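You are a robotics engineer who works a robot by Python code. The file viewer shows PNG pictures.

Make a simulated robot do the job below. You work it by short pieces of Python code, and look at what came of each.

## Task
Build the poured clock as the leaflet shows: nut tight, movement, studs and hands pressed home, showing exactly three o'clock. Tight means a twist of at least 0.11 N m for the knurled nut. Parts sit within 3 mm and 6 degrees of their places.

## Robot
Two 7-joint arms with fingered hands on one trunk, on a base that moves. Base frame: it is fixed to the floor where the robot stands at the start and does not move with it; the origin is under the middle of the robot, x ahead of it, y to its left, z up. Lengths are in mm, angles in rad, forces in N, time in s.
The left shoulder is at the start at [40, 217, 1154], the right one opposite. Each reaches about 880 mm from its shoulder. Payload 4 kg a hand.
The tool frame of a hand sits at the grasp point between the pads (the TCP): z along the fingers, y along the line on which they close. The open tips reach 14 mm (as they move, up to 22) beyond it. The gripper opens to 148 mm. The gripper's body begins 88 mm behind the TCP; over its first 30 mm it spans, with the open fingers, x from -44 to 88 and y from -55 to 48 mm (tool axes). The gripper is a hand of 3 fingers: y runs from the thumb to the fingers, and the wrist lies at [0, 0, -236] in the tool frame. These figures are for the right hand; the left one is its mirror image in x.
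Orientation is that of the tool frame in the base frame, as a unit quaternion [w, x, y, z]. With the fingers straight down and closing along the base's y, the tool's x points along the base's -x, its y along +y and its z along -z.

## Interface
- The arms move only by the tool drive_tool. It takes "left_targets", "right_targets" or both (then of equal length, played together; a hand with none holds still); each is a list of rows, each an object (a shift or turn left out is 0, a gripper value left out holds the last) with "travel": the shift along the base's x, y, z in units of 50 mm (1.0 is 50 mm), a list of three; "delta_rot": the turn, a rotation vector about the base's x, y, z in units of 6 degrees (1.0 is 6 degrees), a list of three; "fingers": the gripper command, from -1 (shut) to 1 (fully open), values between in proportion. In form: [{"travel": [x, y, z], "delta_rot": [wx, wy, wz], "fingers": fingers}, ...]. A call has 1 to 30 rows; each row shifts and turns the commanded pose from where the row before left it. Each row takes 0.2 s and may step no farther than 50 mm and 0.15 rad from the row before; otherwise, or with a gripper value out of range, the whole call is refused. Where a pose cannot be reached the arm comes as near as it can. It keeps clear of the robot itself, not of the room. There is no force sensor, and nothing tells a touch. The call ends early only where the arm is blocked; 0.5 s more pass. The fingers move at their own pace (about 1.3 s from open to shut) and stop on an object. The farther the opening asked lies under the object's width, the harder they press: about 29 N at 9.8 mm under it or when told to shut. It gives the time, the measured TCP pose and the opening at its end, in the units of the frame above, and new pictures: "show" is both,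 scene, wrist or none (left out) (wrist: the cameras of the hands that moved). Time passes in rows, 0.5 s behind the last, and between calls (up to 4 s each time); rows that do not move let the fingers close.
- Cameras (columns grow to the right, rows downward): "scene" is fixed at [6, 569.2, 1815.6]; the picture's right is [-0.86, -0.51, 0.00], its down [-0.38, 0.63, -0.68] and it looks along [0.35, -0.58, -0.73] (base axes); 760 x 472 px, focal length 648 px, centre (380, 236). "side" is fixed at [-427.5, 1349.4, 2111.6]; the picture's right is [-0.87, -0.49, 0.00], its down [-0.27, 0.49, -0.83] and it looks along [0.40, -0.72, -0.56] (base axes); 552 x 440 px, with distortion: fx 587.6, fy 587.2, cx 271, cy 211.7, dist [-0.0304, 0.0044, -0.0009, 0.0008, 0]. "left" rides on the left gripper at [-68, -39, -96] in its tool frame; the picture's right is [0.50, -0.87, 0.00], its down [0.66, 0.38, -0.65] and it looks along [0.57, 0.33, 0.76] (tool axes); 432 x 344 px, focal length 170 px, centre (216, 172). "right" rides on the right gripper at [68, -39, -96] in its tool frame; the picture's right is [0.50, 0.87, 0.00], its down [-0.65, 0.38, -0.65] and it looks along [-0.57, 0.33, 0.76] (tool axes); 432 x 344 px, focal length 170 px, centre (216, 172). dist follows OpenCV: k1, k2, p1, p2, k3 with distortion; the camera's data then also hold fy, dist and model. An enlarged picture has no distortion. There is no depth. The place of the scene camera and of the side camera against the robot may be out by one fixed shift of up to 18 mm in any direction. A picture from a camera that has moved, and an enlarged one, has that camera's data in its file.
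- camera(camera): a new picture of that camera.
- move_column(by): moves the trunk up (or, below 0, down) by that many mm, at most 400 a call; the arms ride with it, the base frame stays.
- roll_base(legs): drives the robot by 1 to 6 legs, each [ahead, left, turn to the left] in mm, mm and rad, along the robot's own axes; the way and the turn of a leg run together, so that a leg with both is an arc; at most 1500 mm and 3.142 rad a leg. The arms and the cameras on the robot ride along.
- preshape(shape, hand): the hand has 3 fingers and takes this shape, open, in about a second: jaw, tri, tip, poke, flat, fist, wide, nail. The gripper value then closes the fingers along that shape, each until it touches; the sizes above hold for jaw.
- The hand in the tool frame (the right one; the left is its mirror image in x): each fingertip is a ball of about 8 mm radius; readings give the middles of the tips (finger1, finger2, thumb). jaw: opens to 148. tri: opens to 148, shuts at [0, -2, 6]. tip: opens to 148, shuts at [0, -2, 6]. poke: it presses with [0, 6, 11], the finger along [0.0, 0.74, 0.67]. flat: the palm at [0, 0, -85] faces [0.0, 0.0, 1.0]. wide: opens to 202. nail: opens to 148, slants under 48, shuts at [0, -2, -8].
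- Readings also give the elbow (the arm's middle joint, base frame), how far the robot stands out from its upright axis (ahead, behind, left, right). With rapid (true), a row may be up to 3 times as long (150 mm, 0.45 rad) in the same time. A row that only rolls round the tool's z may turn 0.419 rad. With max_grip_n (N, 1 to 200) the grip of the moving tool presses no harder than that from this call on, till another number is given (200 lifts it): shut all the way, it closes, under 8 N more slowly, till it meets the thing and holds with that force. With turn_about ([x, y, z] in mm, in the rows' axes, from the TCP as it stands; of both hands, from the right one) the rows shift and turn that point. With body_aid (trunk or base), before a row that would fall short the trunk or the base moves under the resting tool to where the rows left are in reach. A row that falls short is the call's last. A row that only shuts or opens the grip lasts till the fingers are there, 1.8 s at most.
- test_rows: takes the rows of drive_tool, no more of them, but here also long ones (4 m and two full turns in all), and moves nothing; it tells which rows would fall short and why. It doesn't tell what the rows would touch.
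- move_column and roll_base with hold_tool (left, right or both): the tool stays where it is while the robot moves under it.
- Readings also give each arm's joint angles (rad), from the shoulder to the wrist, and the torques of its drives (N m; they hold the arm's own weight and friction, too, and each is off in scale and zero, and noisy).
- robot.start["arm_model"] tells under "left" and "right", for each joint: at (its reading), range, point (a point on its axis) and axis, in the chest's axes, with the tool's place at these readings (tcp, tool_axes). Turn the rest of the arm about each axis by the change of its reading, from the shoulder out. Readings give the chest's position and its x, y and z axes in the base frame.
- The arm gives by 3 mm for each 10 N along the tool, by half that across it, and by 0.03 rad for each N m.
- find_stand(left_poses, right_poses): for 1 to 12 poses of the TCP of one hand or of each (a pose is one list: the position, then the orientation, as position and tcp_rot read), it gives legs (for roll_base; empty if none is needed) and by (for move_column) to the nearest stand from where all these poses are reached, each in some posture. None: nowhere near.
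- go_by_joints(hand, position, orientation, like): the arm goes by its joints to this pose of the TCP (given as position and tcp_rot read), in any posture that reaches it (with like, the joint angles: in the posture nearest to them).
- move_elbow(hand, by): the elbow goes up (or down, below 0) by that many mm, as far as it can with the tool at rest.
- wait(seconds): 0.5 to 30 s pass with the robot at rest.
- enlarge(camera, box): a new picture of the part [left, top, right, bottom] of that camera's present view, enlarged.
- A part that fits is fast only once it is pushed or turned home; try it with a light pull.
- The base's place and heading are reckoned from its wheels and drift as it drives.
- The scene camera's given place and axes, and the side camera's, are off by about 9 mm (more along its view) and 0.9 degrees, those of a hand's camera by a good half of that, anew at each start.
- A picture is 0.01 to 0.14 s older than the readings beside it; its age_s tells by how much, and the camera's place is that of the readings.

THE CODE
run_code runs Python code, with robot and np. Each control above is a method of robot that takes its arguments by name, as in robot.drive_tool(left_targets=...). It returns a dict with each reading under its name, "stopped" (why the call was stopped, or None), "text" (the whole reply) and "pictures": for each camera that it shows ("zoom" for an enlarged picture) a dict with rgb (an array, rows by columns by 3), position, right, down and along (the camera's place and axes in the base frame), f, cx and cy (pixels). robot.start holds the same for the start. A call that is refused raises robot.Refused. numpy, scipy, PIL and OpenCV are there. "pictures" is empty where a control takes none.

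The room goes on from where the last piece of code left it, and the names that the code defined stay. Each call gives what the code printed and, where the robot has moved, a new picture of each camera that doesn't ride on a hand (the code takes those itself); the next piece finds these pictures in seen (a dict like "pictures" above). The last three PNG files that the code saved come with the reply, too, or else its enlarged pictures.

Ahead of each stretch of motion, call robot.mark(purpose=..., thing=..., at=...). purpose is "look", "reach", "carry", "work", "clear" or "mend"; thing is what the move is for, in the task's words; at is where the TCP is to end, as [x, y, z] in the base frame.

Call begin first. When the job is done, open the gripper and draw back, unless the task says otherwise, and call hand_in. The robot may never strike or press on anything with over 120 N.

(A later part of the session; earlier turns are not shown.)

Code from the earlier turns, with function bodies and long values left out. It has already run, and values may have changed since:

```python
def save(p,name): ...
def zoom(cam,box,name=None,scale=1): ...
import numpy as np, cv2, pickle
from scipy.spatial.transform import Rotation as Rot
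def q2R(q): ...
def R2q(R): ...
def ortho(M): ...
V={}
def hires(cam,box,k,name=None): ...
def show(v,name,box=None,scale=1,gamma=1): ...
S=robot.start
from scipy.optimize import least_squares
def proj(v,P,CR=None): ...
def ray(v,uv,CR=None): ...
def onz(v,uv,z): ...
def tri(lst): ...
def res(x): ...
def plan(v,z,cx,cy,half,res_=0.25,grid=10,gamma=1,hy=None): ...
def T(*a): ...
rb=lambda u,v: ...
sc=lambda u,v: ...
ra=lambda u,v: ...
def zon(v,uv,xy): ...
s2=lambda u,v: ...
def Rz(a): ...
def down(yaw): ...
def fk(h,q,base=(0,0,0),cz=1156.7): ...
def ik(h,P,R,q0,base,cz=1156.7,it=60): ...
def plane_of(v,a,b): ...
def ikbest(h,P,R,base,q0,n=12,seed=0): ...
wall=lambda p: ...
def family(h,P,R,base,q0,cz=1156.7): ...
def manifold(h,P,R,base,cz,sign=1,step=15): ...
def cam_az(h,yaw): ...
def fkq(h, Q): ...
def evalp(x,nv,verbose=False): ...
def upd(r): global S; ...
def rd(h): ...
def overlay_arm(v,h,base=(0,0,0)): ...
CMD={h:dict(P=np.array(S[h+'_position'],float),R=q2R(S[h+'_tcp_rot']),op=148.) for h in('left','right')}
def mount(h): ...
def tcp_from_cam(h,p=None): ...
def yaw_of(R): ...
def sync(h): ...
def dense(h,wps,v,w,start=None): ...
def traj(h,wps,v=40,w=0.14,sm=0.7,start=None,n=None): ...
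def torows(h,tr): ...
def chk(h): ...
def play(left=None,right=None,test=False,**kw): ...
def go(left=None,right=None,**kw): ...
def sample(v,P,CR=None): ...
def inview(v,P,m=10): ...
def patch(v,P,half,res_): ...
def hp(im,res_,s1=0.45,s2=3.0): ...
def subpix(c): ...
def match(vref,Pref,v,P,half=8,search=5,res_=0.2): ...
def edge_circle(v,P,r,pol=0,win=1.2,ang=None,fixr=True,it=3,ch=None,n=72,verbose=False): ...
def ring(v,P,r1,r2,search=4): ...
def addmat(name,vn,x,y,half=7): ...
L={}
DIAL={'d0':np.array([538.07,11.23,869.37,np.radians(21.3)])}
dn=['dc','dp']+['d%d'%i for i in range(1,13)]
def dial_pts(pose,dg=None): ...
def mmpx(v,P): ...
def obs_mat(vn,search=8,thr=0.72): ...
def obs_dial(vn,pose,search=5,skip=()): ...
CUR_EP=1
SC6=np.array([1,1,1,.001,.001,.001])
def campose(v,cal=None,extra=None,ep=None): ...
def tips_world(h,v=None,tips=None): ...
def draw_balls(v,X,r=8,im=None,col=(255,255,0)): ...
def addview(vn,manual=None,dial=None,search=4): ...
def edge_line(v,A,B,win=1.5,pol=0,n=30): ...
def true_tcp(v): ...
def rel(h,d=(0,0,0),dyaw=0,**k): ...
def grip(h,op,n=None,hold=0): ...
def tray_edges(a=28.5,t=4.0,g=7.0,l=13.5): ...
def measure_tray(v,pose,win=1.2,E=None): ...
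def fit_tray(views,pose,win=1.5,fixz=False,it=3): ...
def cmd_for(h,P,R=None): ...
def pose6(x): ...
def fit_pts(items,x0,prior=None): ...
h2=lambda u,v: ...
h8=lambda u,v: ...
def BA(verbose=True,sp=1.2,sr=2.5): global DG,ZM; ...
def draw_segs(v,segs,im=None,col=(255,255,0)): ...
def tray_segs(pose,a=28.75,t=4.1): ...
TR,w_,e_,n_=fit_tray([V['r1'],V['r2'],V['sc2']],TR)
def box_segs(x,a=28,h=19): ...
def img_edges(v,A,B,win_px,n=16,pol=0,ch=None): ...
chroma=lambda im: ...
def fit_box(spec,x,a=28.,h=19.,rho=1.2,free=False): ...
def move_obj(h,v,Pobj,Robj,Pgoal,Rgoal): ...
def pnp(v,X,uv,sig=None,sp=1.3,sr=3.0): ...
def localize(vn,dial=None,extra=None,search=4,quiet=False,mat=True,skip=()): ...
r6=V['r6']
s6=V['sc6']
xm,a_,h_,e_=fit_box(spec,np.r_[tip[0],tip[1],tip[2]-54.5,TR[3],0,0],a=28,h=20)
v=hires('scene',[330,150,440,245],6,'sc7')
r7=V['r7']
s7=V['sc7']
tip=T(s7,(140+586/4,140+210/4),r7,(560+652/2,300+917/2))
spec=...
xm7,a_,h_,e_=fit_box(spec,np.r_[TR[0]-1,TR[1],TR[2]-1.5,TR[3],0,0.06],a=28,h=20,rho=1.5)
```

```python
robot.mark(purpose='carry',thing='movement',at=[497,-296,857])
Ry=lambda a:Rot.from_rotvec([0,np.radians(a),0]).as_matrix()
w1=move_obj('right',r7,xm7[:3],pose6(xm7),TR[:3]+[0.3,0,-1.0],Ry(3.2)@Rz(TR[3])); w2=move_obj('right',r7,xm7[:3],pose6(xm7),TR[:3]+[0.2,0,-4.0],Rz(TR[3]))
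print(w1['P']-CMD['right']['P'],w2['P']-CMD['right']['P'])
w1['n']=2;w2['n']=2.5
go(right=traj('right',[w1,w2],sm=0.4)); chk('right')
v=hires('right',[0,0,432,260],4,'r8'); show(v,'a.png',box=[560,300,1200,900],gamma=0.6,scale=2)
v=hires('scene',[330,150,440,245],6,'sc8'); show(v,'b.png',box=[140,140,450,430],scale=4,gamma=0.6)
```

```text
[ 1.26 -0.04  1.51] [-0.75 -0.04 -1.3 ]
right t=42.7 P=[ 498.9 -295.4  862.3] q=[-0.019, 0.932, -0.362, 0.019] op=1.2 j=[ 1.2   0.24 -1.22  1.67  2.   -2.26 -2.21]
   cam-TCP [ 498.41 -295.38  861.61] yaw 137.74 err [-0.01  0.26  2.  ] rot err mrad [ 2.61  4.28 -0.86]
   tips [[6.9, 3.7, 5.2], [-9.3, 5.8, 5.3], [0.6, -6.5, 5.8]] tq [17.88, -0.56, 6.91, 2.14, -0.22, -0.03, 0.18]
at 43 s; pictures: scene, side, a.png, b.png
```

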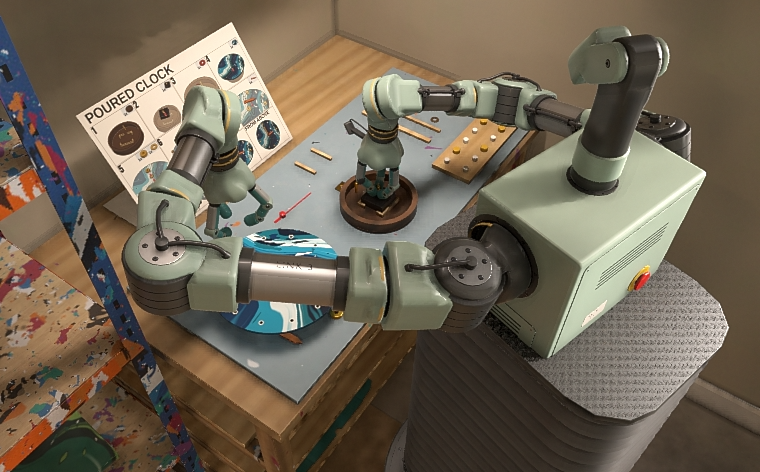

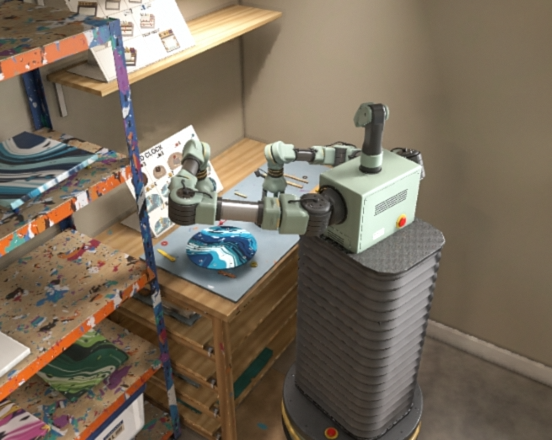

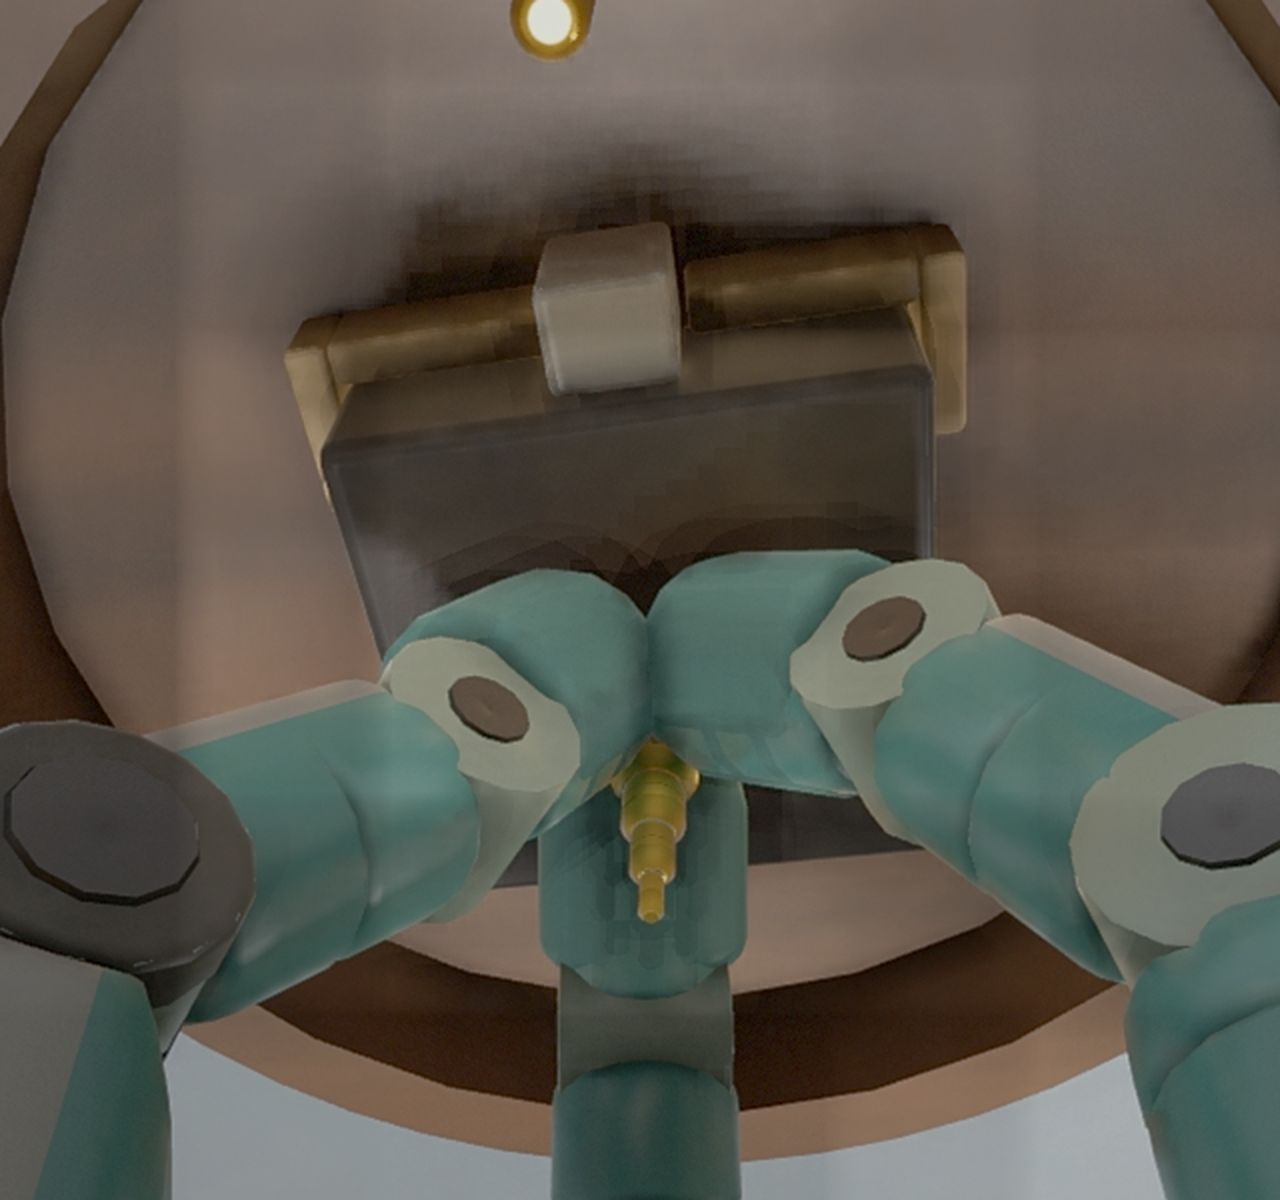

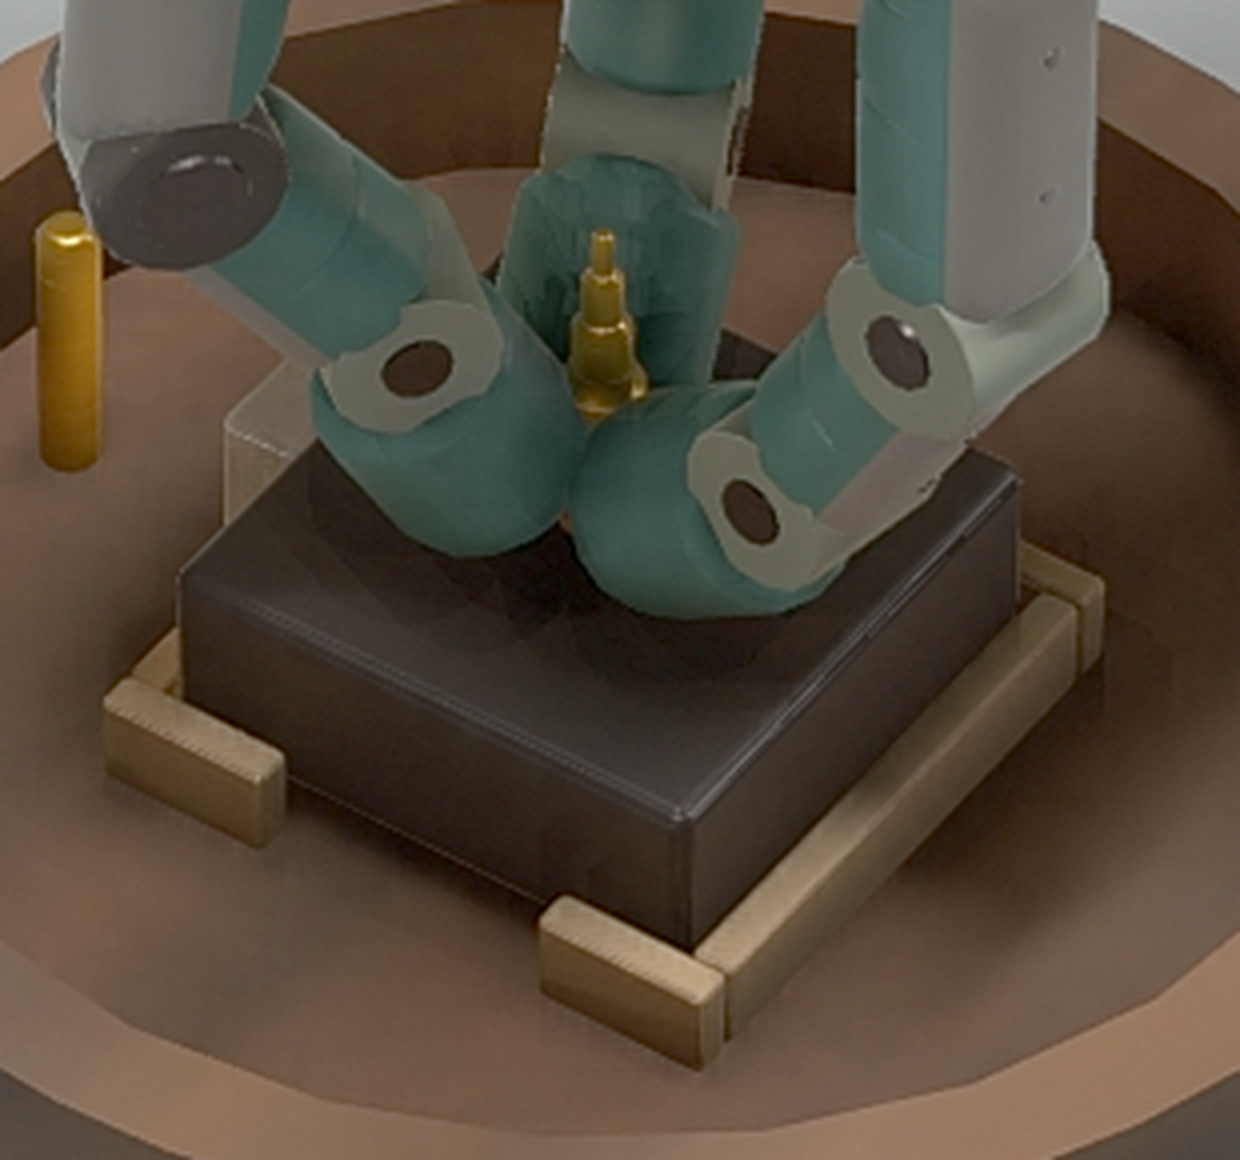

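```python
def base_now(): 
    b=S['robot x, y, heading']; return (44,-113,b[2])
def force(h,tq0):
    p,R,pts,axs=fk(h,S[h+'_joint angles'],base_now(),S['chest position'][2])
    J=np.cross(axs,p-pts)/1000; d=np.array(S[h+'_joint torques'])-tq0
    return -np.linalg.lstsq(J[:5],d[:5],rcond=None)[0]   # force on the hand
tq0=np.array(S['right_joint torques'])
robot.mark(purpose='work',thing='movement',at=[497,-296,853])
y=yaw_of(CMD['right']['R']); P0=CMD['right']['P'].copy()
go(right=traj('right',[dict(P=P0+[-0.3,0,-6.5],R=down(y),v=3,w=0.03),dict(P=P0+[-0.3,0,-19],v=4)],sm=0.4)); chk('right'); print('F',force('right',tq0))
v=hires('scene',[330,150,440,245],6,'sc9'); show(v,'b.png',box=[140,140,450,430],scale=4,gamma=0.6)
```

```text
right t=44.7 P=[ 498.  -290.5  853.2] q=[-0.002, 0.933, -0.36, -0.001] op=3.3 j=[ 1.2   0.21 -1.25  1.59  2.02 -2.27 -2.23]
   cam-TCP [ 496.76 -289.15  853.1 ] yaw 137.76 err [-1.36  6.49 12.49] rot err mrad [ 4.25 -1.   -0.65]
   tips [[6.9, -1.8, 3.6], [-5.8, 8.2, 2.5], [0.2, -1.5, 2.8]] tq [10.32, 4.91, 1.6, -1.69, -2.12, -1.35, 0.08]
F [-4.37  6.94 20.83]
at 45 s; pictures: scene, side, b.png
```

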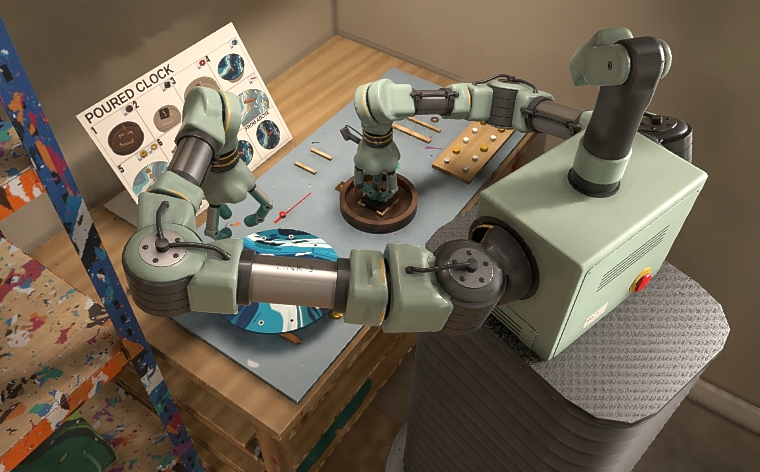

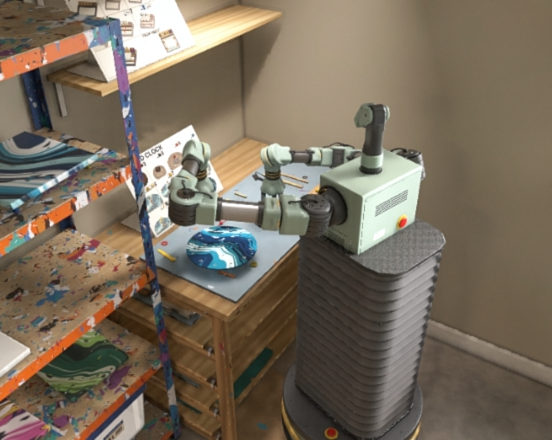

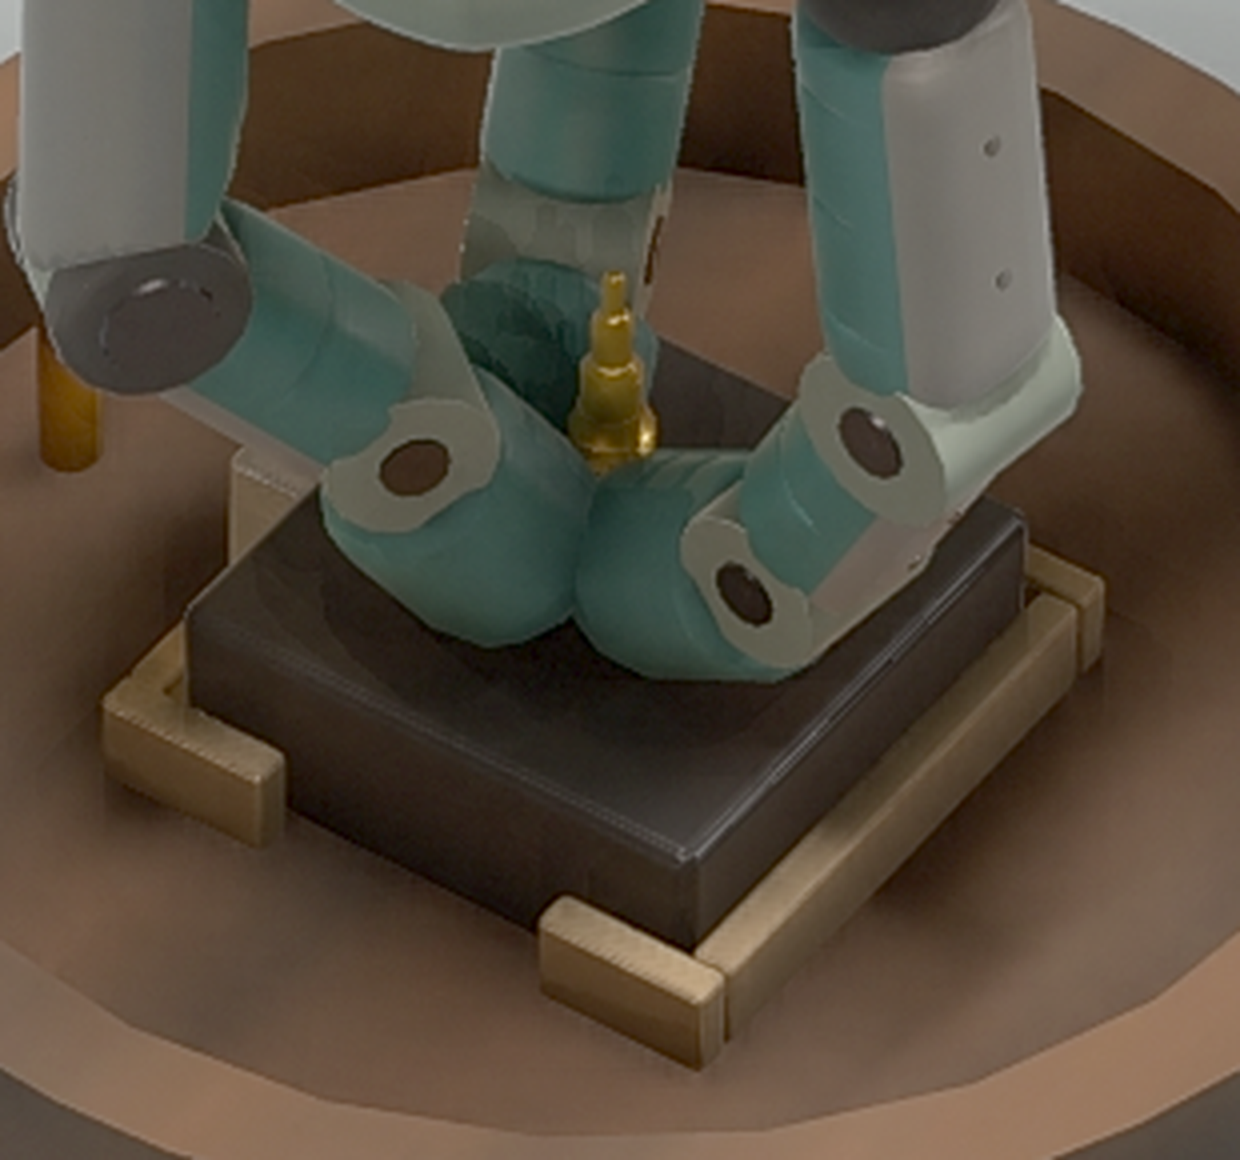

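```python
s9=V['sc9']
print('tip',zon(s9,(140+613/4,140+277/4),TR[:2]))
print('floor',zon(V['sc2'],proj(V['sc2'],TR[:3]),TR[:2]), zon(s9,(140+700/4,140+1070/4),(Rz(TR[3])@[-32.85,32.85,0]+TR[:3])[:2]))
P1=CMD['right']['P'].copy()
go(right=traj('right',[dict(P=P0+[-0.3,0,-6],v=6),dict(P=P0+[-0.3,0,-1.5],v=2.5)],sm=0.4)); chk('right'); print('F',force('right',tq0))
v=hires('scene',[330,150,440,245],6,'sc10'); show(v,'b.png',scale=2,gamma=0.6)
d=np.abs(V['sc10']['rgb'].astype(int)-V['sc8']['rgb'].astype(int)).clip(0,80)*3
show(d.astype(np.uint8),'a.png',scale=2)
```

```text
tip [ 495.41 -296.04  876.62]
floor [ 495.31 -296.09  831.17] [ 464.65 -261.18  822.64]
right t=46.5 P=[ 497.8 -296.   859.3] q=[-0.001, 0.933, -0.36, -0.002] op=0.0 j=[ 1.23  0.22 -1.26  1.61  2.05 -2.27 -2.21]
   cam-TCP [ 498.   -294.53  858.69] yaw 137.62 err [-0.12  1.11  0.58] rot err mrad [ 3.56  4.26 -3.09]
   tips [[7.7, -0.4, 4.6], [0.5, 4.0, 4.3], [-0.1, -3.0, 4.4]] tq [17.95, -0.02, 6.53, 2.41, 0.02, -0.25, 0.22]
F [ 2.57  1.17 -1.21]
at 46 s; pictures: scene, side, b.png, a.png
```

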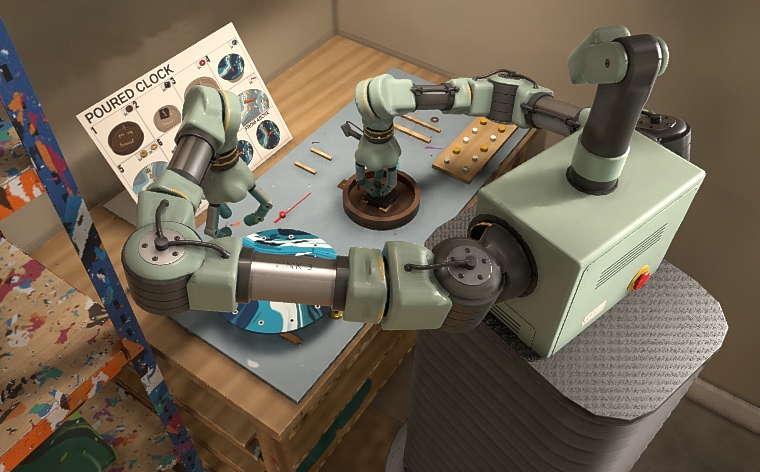

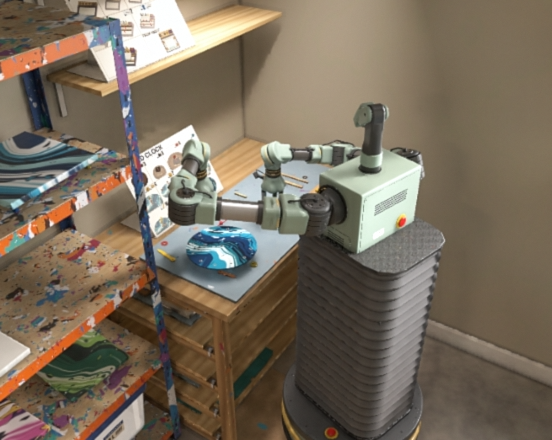

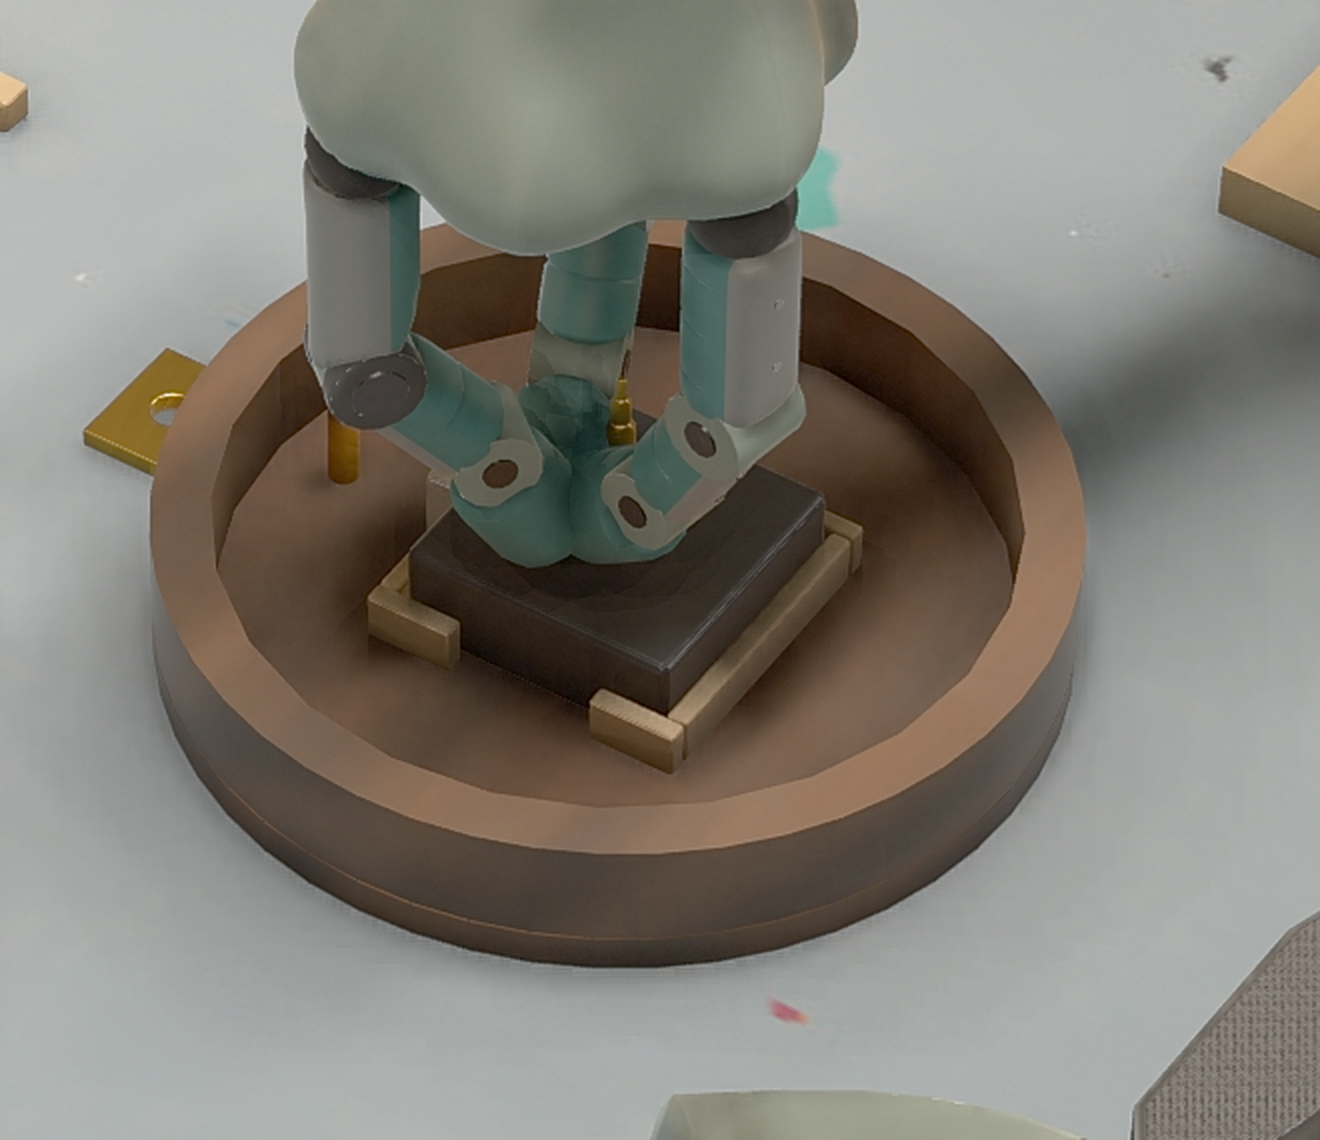

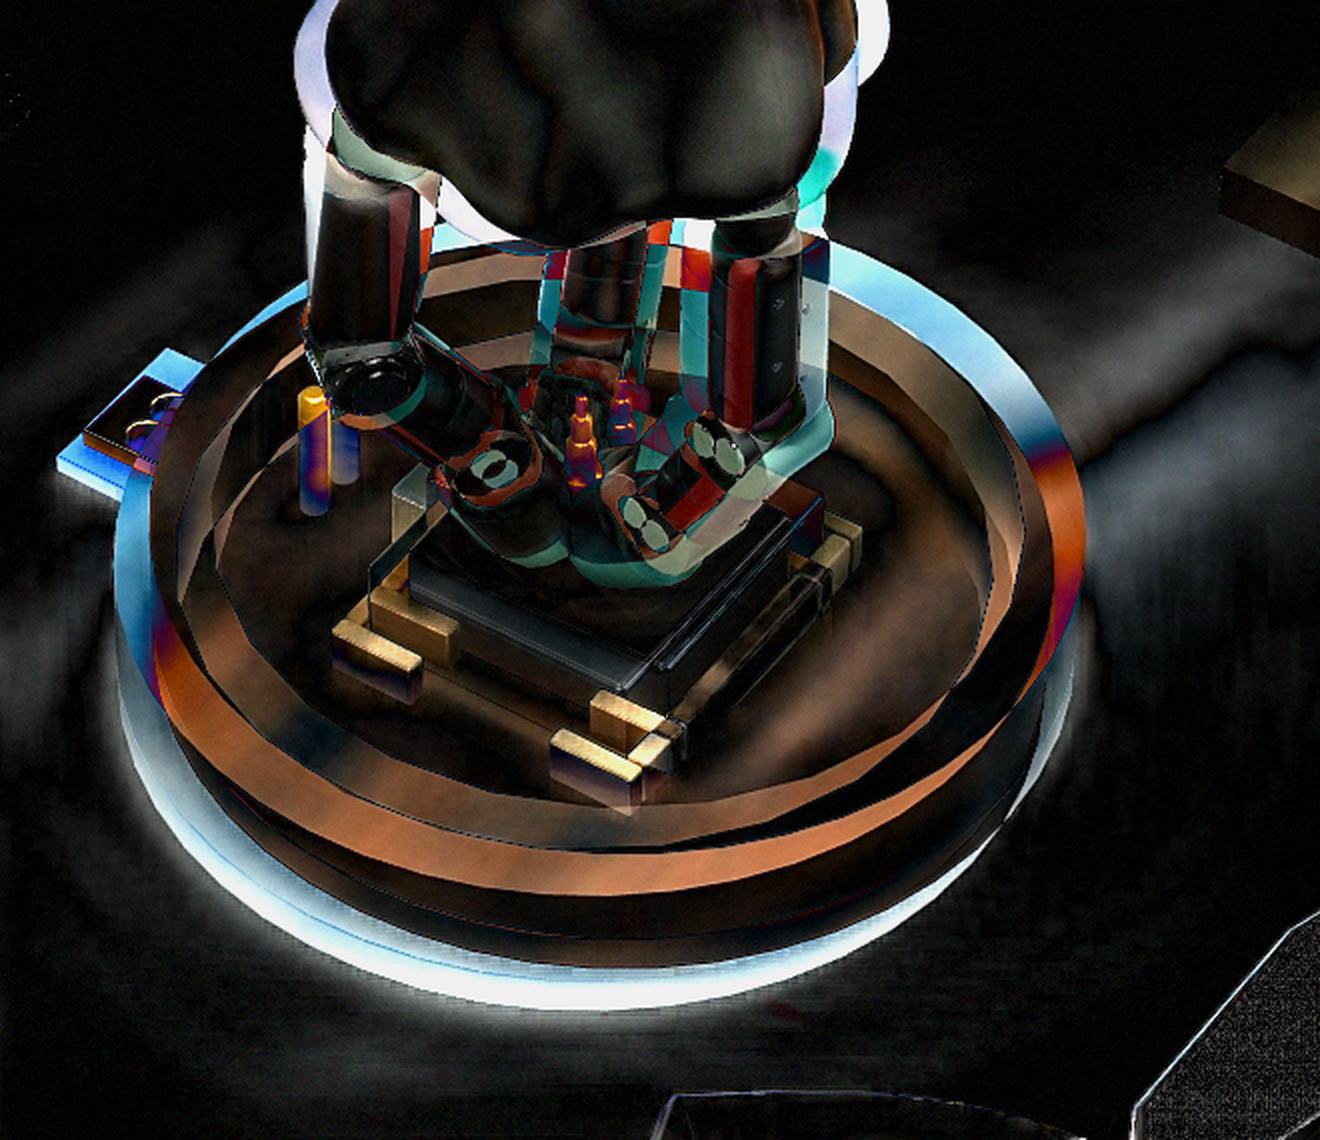

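```python
v=hires('right',[0,0,432,260],4,'r10'); show(v,'a.png',gamma=0.6,scale=0.9)
r10=V['r10']; s10=V['sc10']; localize('r10',DIAL['d0'])
```

```text
r10 e [ 0.4  -0.09 -0.2  -0.21  1.18  1.55] {'m7': 0.18, 'm9': 0.27, 'm14': 0.12, 'm34': 0.13, 'm36': 0.64, 'd5': 0.0}
at 46 s; pictures: a.png
```

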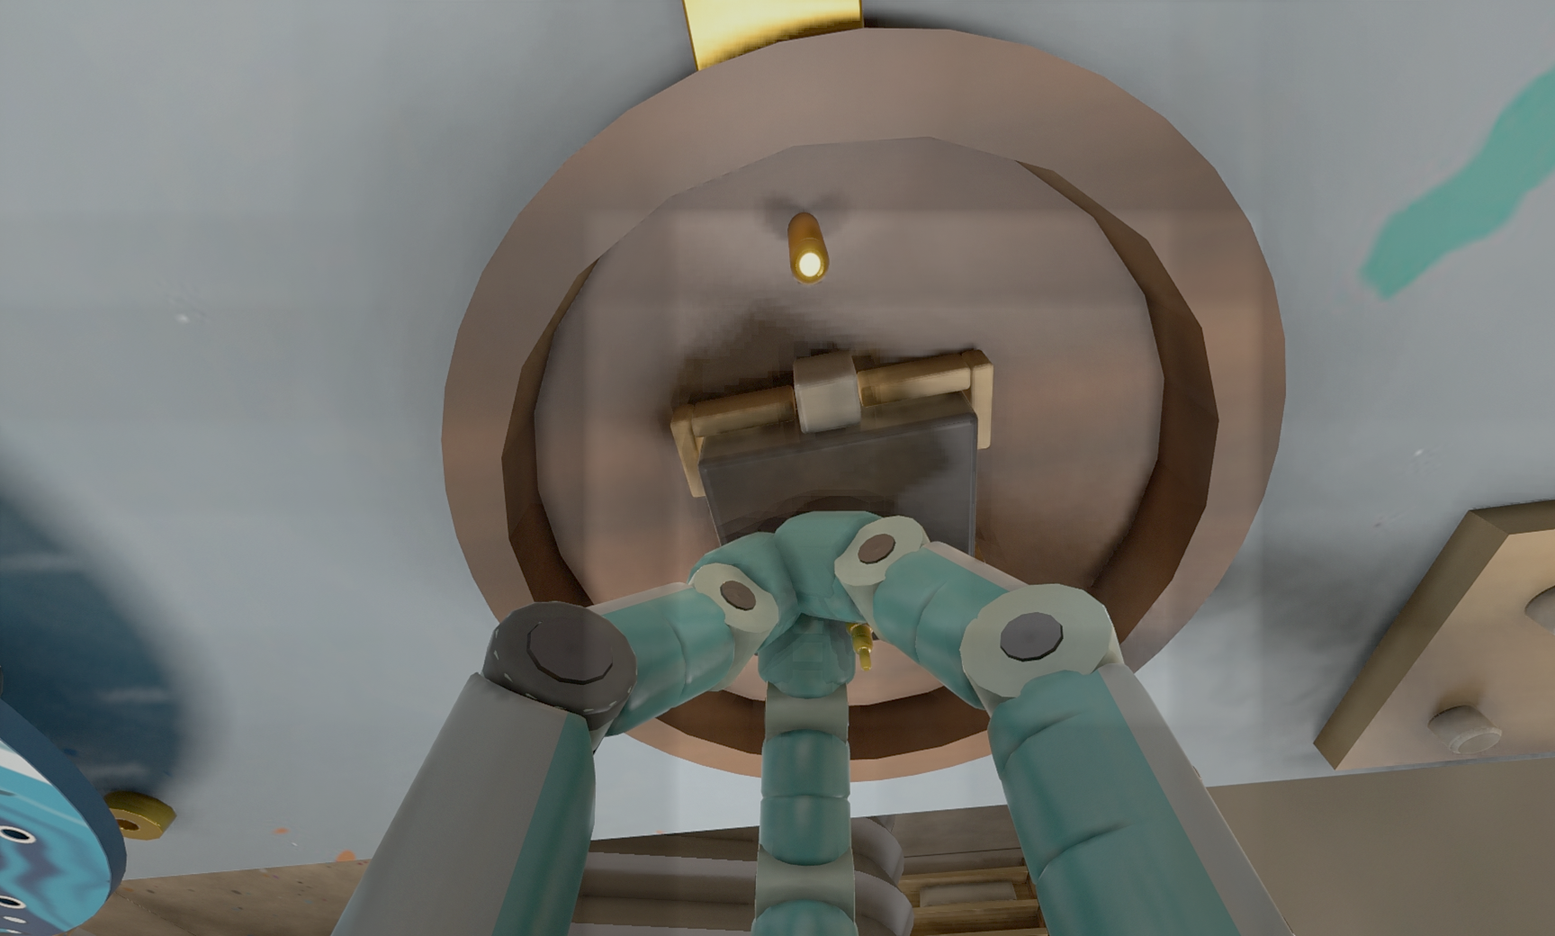

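```python
h9=lambda u,v:(u/.9,v/.9)
tip=T(s10,h2(623,383),r10,h9(866,665)); print('tip',tip)
print('pin',onz(r10,h9(809.5,264),L['pin'][2]),'pin foot',onz(s10,h2(343,474),822.3))
print('corner',T(s10,h2(367,595),r10,h9(670,414)), 'was',Rz(TR[3])@[32.6,32.6,0]+TR[:3])
print('corners',onz(s10,h2(367,595),TR[2]),onz(s10,h2(672,735),TR[2]),onz(s10,h2(863,527),TR[2]))
```

```text
tip [ 495.04 -307.85  875.83]
pin [ 555.37 -309.73  849.69] pin foot [ 555.07 -309.37  822.3 ]
corner [ 530.43 -276.91  830.47] was [ 529.98 -265.69  831.17]
corners [ 529.58 -276.78  831.17] [ 464.31 -275.09  831.17] [ 461.36 -339.73  831.17]
at 46 s; pictures: none, as the robot has not moved
```

```python
robot.mark(purpose='mend',thing='movement',at=[495,-308,858])
P,R=true_tcp(r10); print(P)
d=np.array([495.2,-307.7,858.5])-P
go(right=traj('right',[rel('right',(0,-1,0.5),op=22,n=2),rel('right',d,op=22,v=6)],sm=0.4)); chk('right')
v=hires('right',[0,0,432,260],4,'r11'); show(v,'a.png',box=[560,300,1200,900],gamma=0.6,scale=1.5)
v=hires('scene',[330,150,440,245],6,'sc11'); show(v,'b.png',scale=2,gamma=0.6)
```

```text
[ 498.26 -294.75  858.57]
right t=48.7 P=[ 493.9 -308.2  858.8] q=[0.0, 0.933, -0.36, -0.003] op=22.1 j=[ 1.23  0.25 -1.25  1.63  2.06 -2.27 -2.23]
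   cam-TCP [ 495.27 -308.13  857.61] yaw 137.63 err [ 0.21  0.45 -0.42] rot err mrad [ 1.54  2.4  -2.95]
   tips [[16.0, 9.8, 6.0], [-16.2, 9.6, 6.6], [0.1, -19.1, 5.8]] tq [17.92, -0.13, 6.88, 1.89, 0.15, -0.02, 0.14]
at 49 s; pictures: scene, side, a.png, b.png
```

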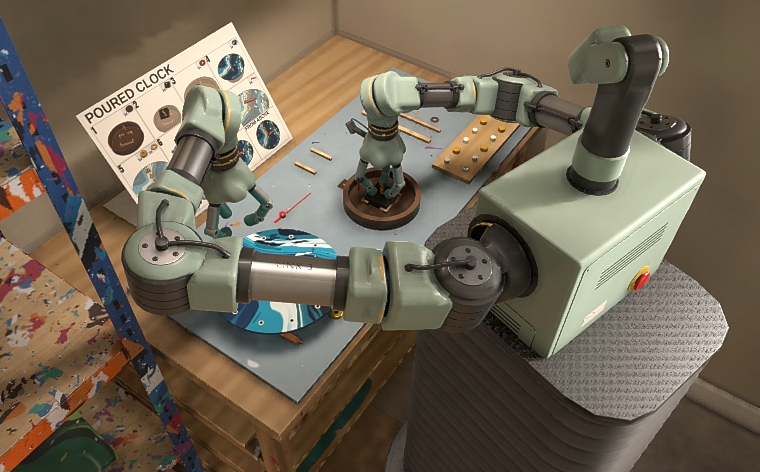

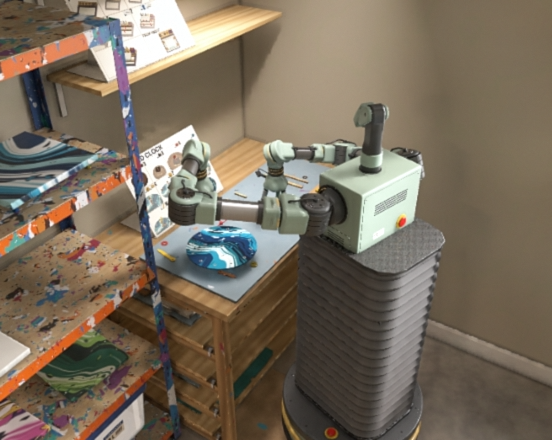

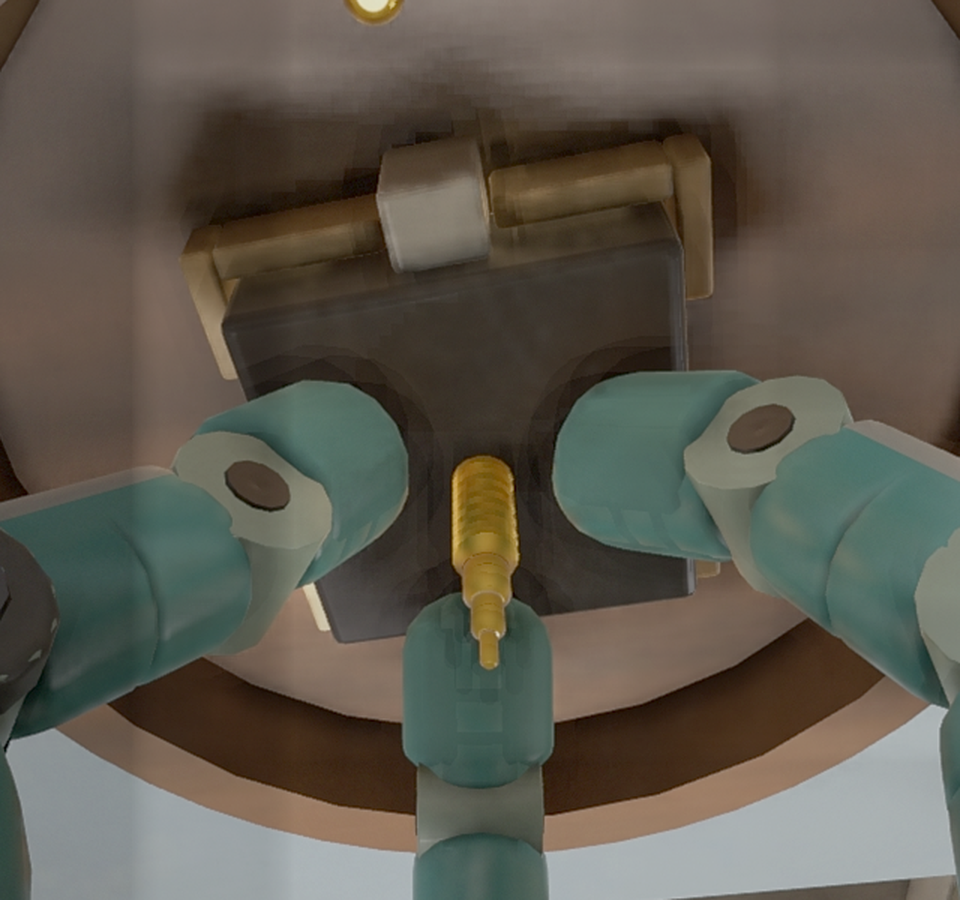

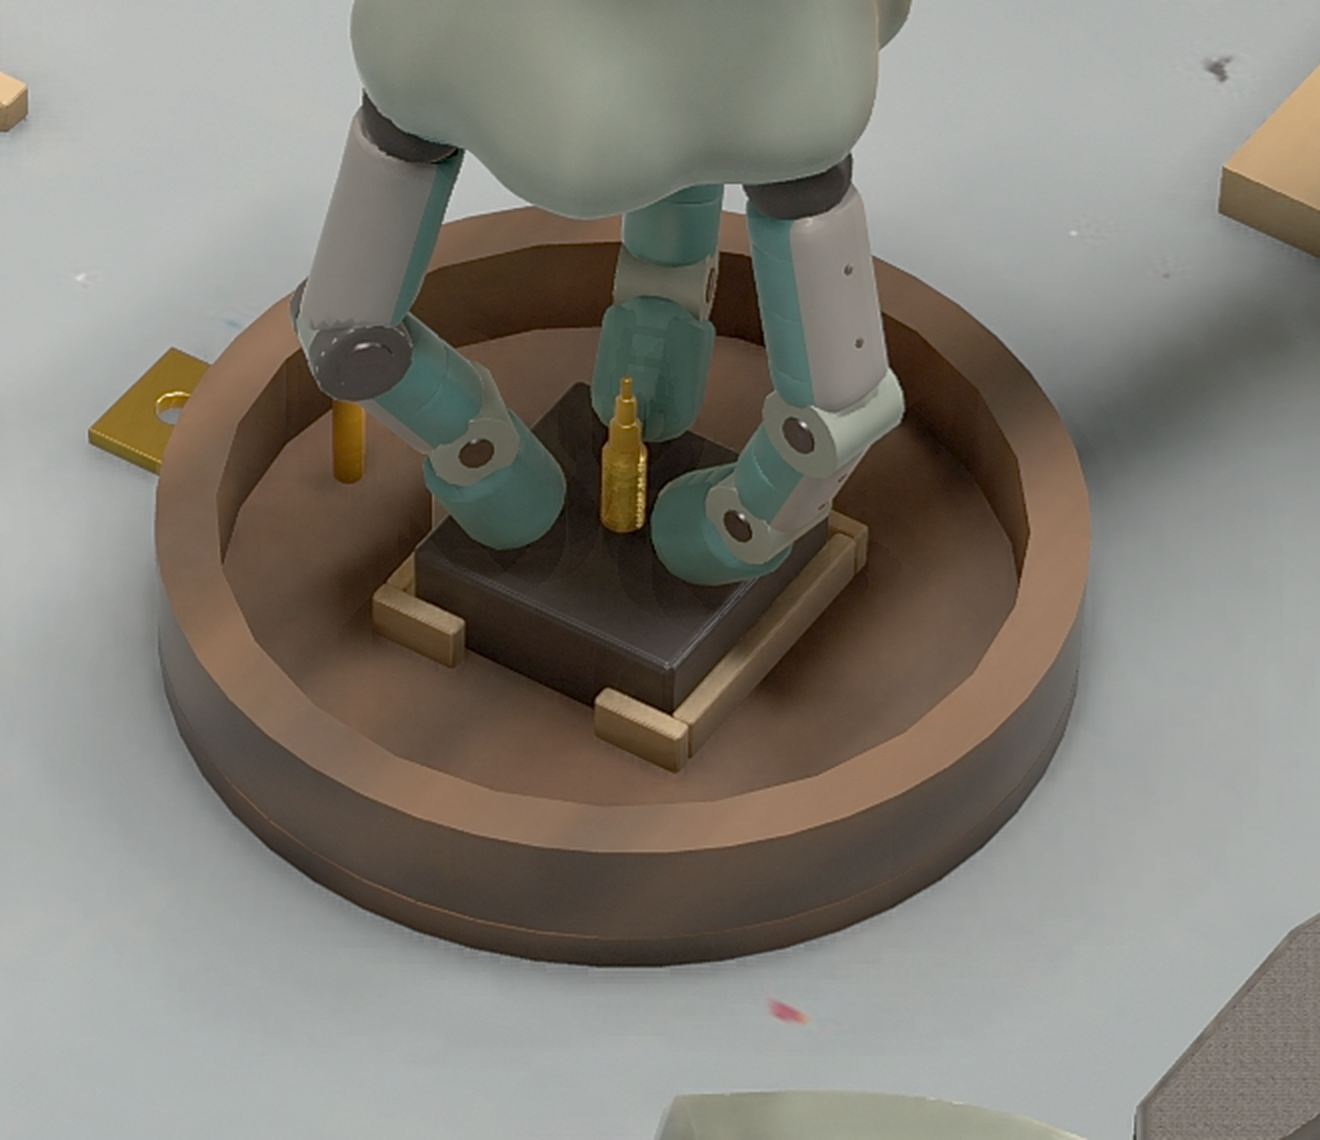

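```python
robot.mark(purpose='work',thing='movement',at=[495,-308,862])
grip('right',1.0,n=12); print(S['right_opening'],S['right_fingertips'])
v=hires('scene',[330,150,440,245],6,'sc12')
go(right=traj('right',[rel('right',(0,0,4.5),v=2.5)],sm=0.4)); chk('right')
v=hires('scene',[330,150,440,245],6,'sc13'); show(v,'b.png',scale=2,gamma=0.6)
def shift(va,vb,box,s=20):
    x0,y0,x1,y1=box; a=hp(va['rgb'].astype(np.float32),1,1,8)[y0:y1,x0:x1]; b=hp(vb['rgb'].astype(np.float32),1,1,8)[y0-s:y1+s,x0-s:x1+s]
    d,c=subpix(cv2.matchTemplate(b,a,cv2.TM_CCOEFF_NORMED)); return (None if d is None else d[::-1]),round(float(c),2)
for nm,b in dict(tab=(40,170,85,240),holder=(292,352,350,388),rimR=(500,230,550,330),rimN=(260,410,380,490),movecorner=(322,320,350,342),tip=(305,184,322,215)).items():
    print(nm,shift(V['sc11'],V['sc12'],b),shift(V['sc11'],V['sc13'],b))
```

```text
3.8 [[8.4, 5.6, 4.7], [-7.6, 3.3, 5.1], [0.8, -7.9, 4.5]]
right t=51.5 P=[ 494.8 -308.8  863.4] q=[0.0, 0.933, -0.36, -0.003] op=3.6 j=[ 1.24  0.26 -1.26  1.63  2.07 -2.27 -2.22]
   cam-TCP [ 495.97 -308.55  863.49] yaw 137.68 err [0.91 0.03 0.96] rot err mrad [ 3.07  4.35 -2.08]
   tips [[8.4, 5.6, 4.7], [-7.6, 3.3, 5.1], [0.8, -7.9, 4.5]] tq [20.0, 0.13, 7.85, 2.78, 0.13, -0.05, 0.21]
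tab (array([-0.,  0.]), 1.0) (array([-2.31, -1.33]), 0.78)
holder (array([ 0.03, -0.03]), 1.0) (array([ 4.02, -9.67]), 0.99)
rimR (array([-0.02,  0.01]), 1.0) (array([  3.31, -10.49]), 0.97)
rimN (array([0.03, 0.01]), 1.0) (array([ 5.17, -1.  ]), 0.61)
movecorner (array([-0.03, -0.01]), 1.0) (array([ 4.01, -9.83]), 0.99)
tip (array([0.35, 0.04]), 0.82) (array([ 2.6 , -9.92]), 0.79)
at 52 s; pictures: scene, side, b.png
```

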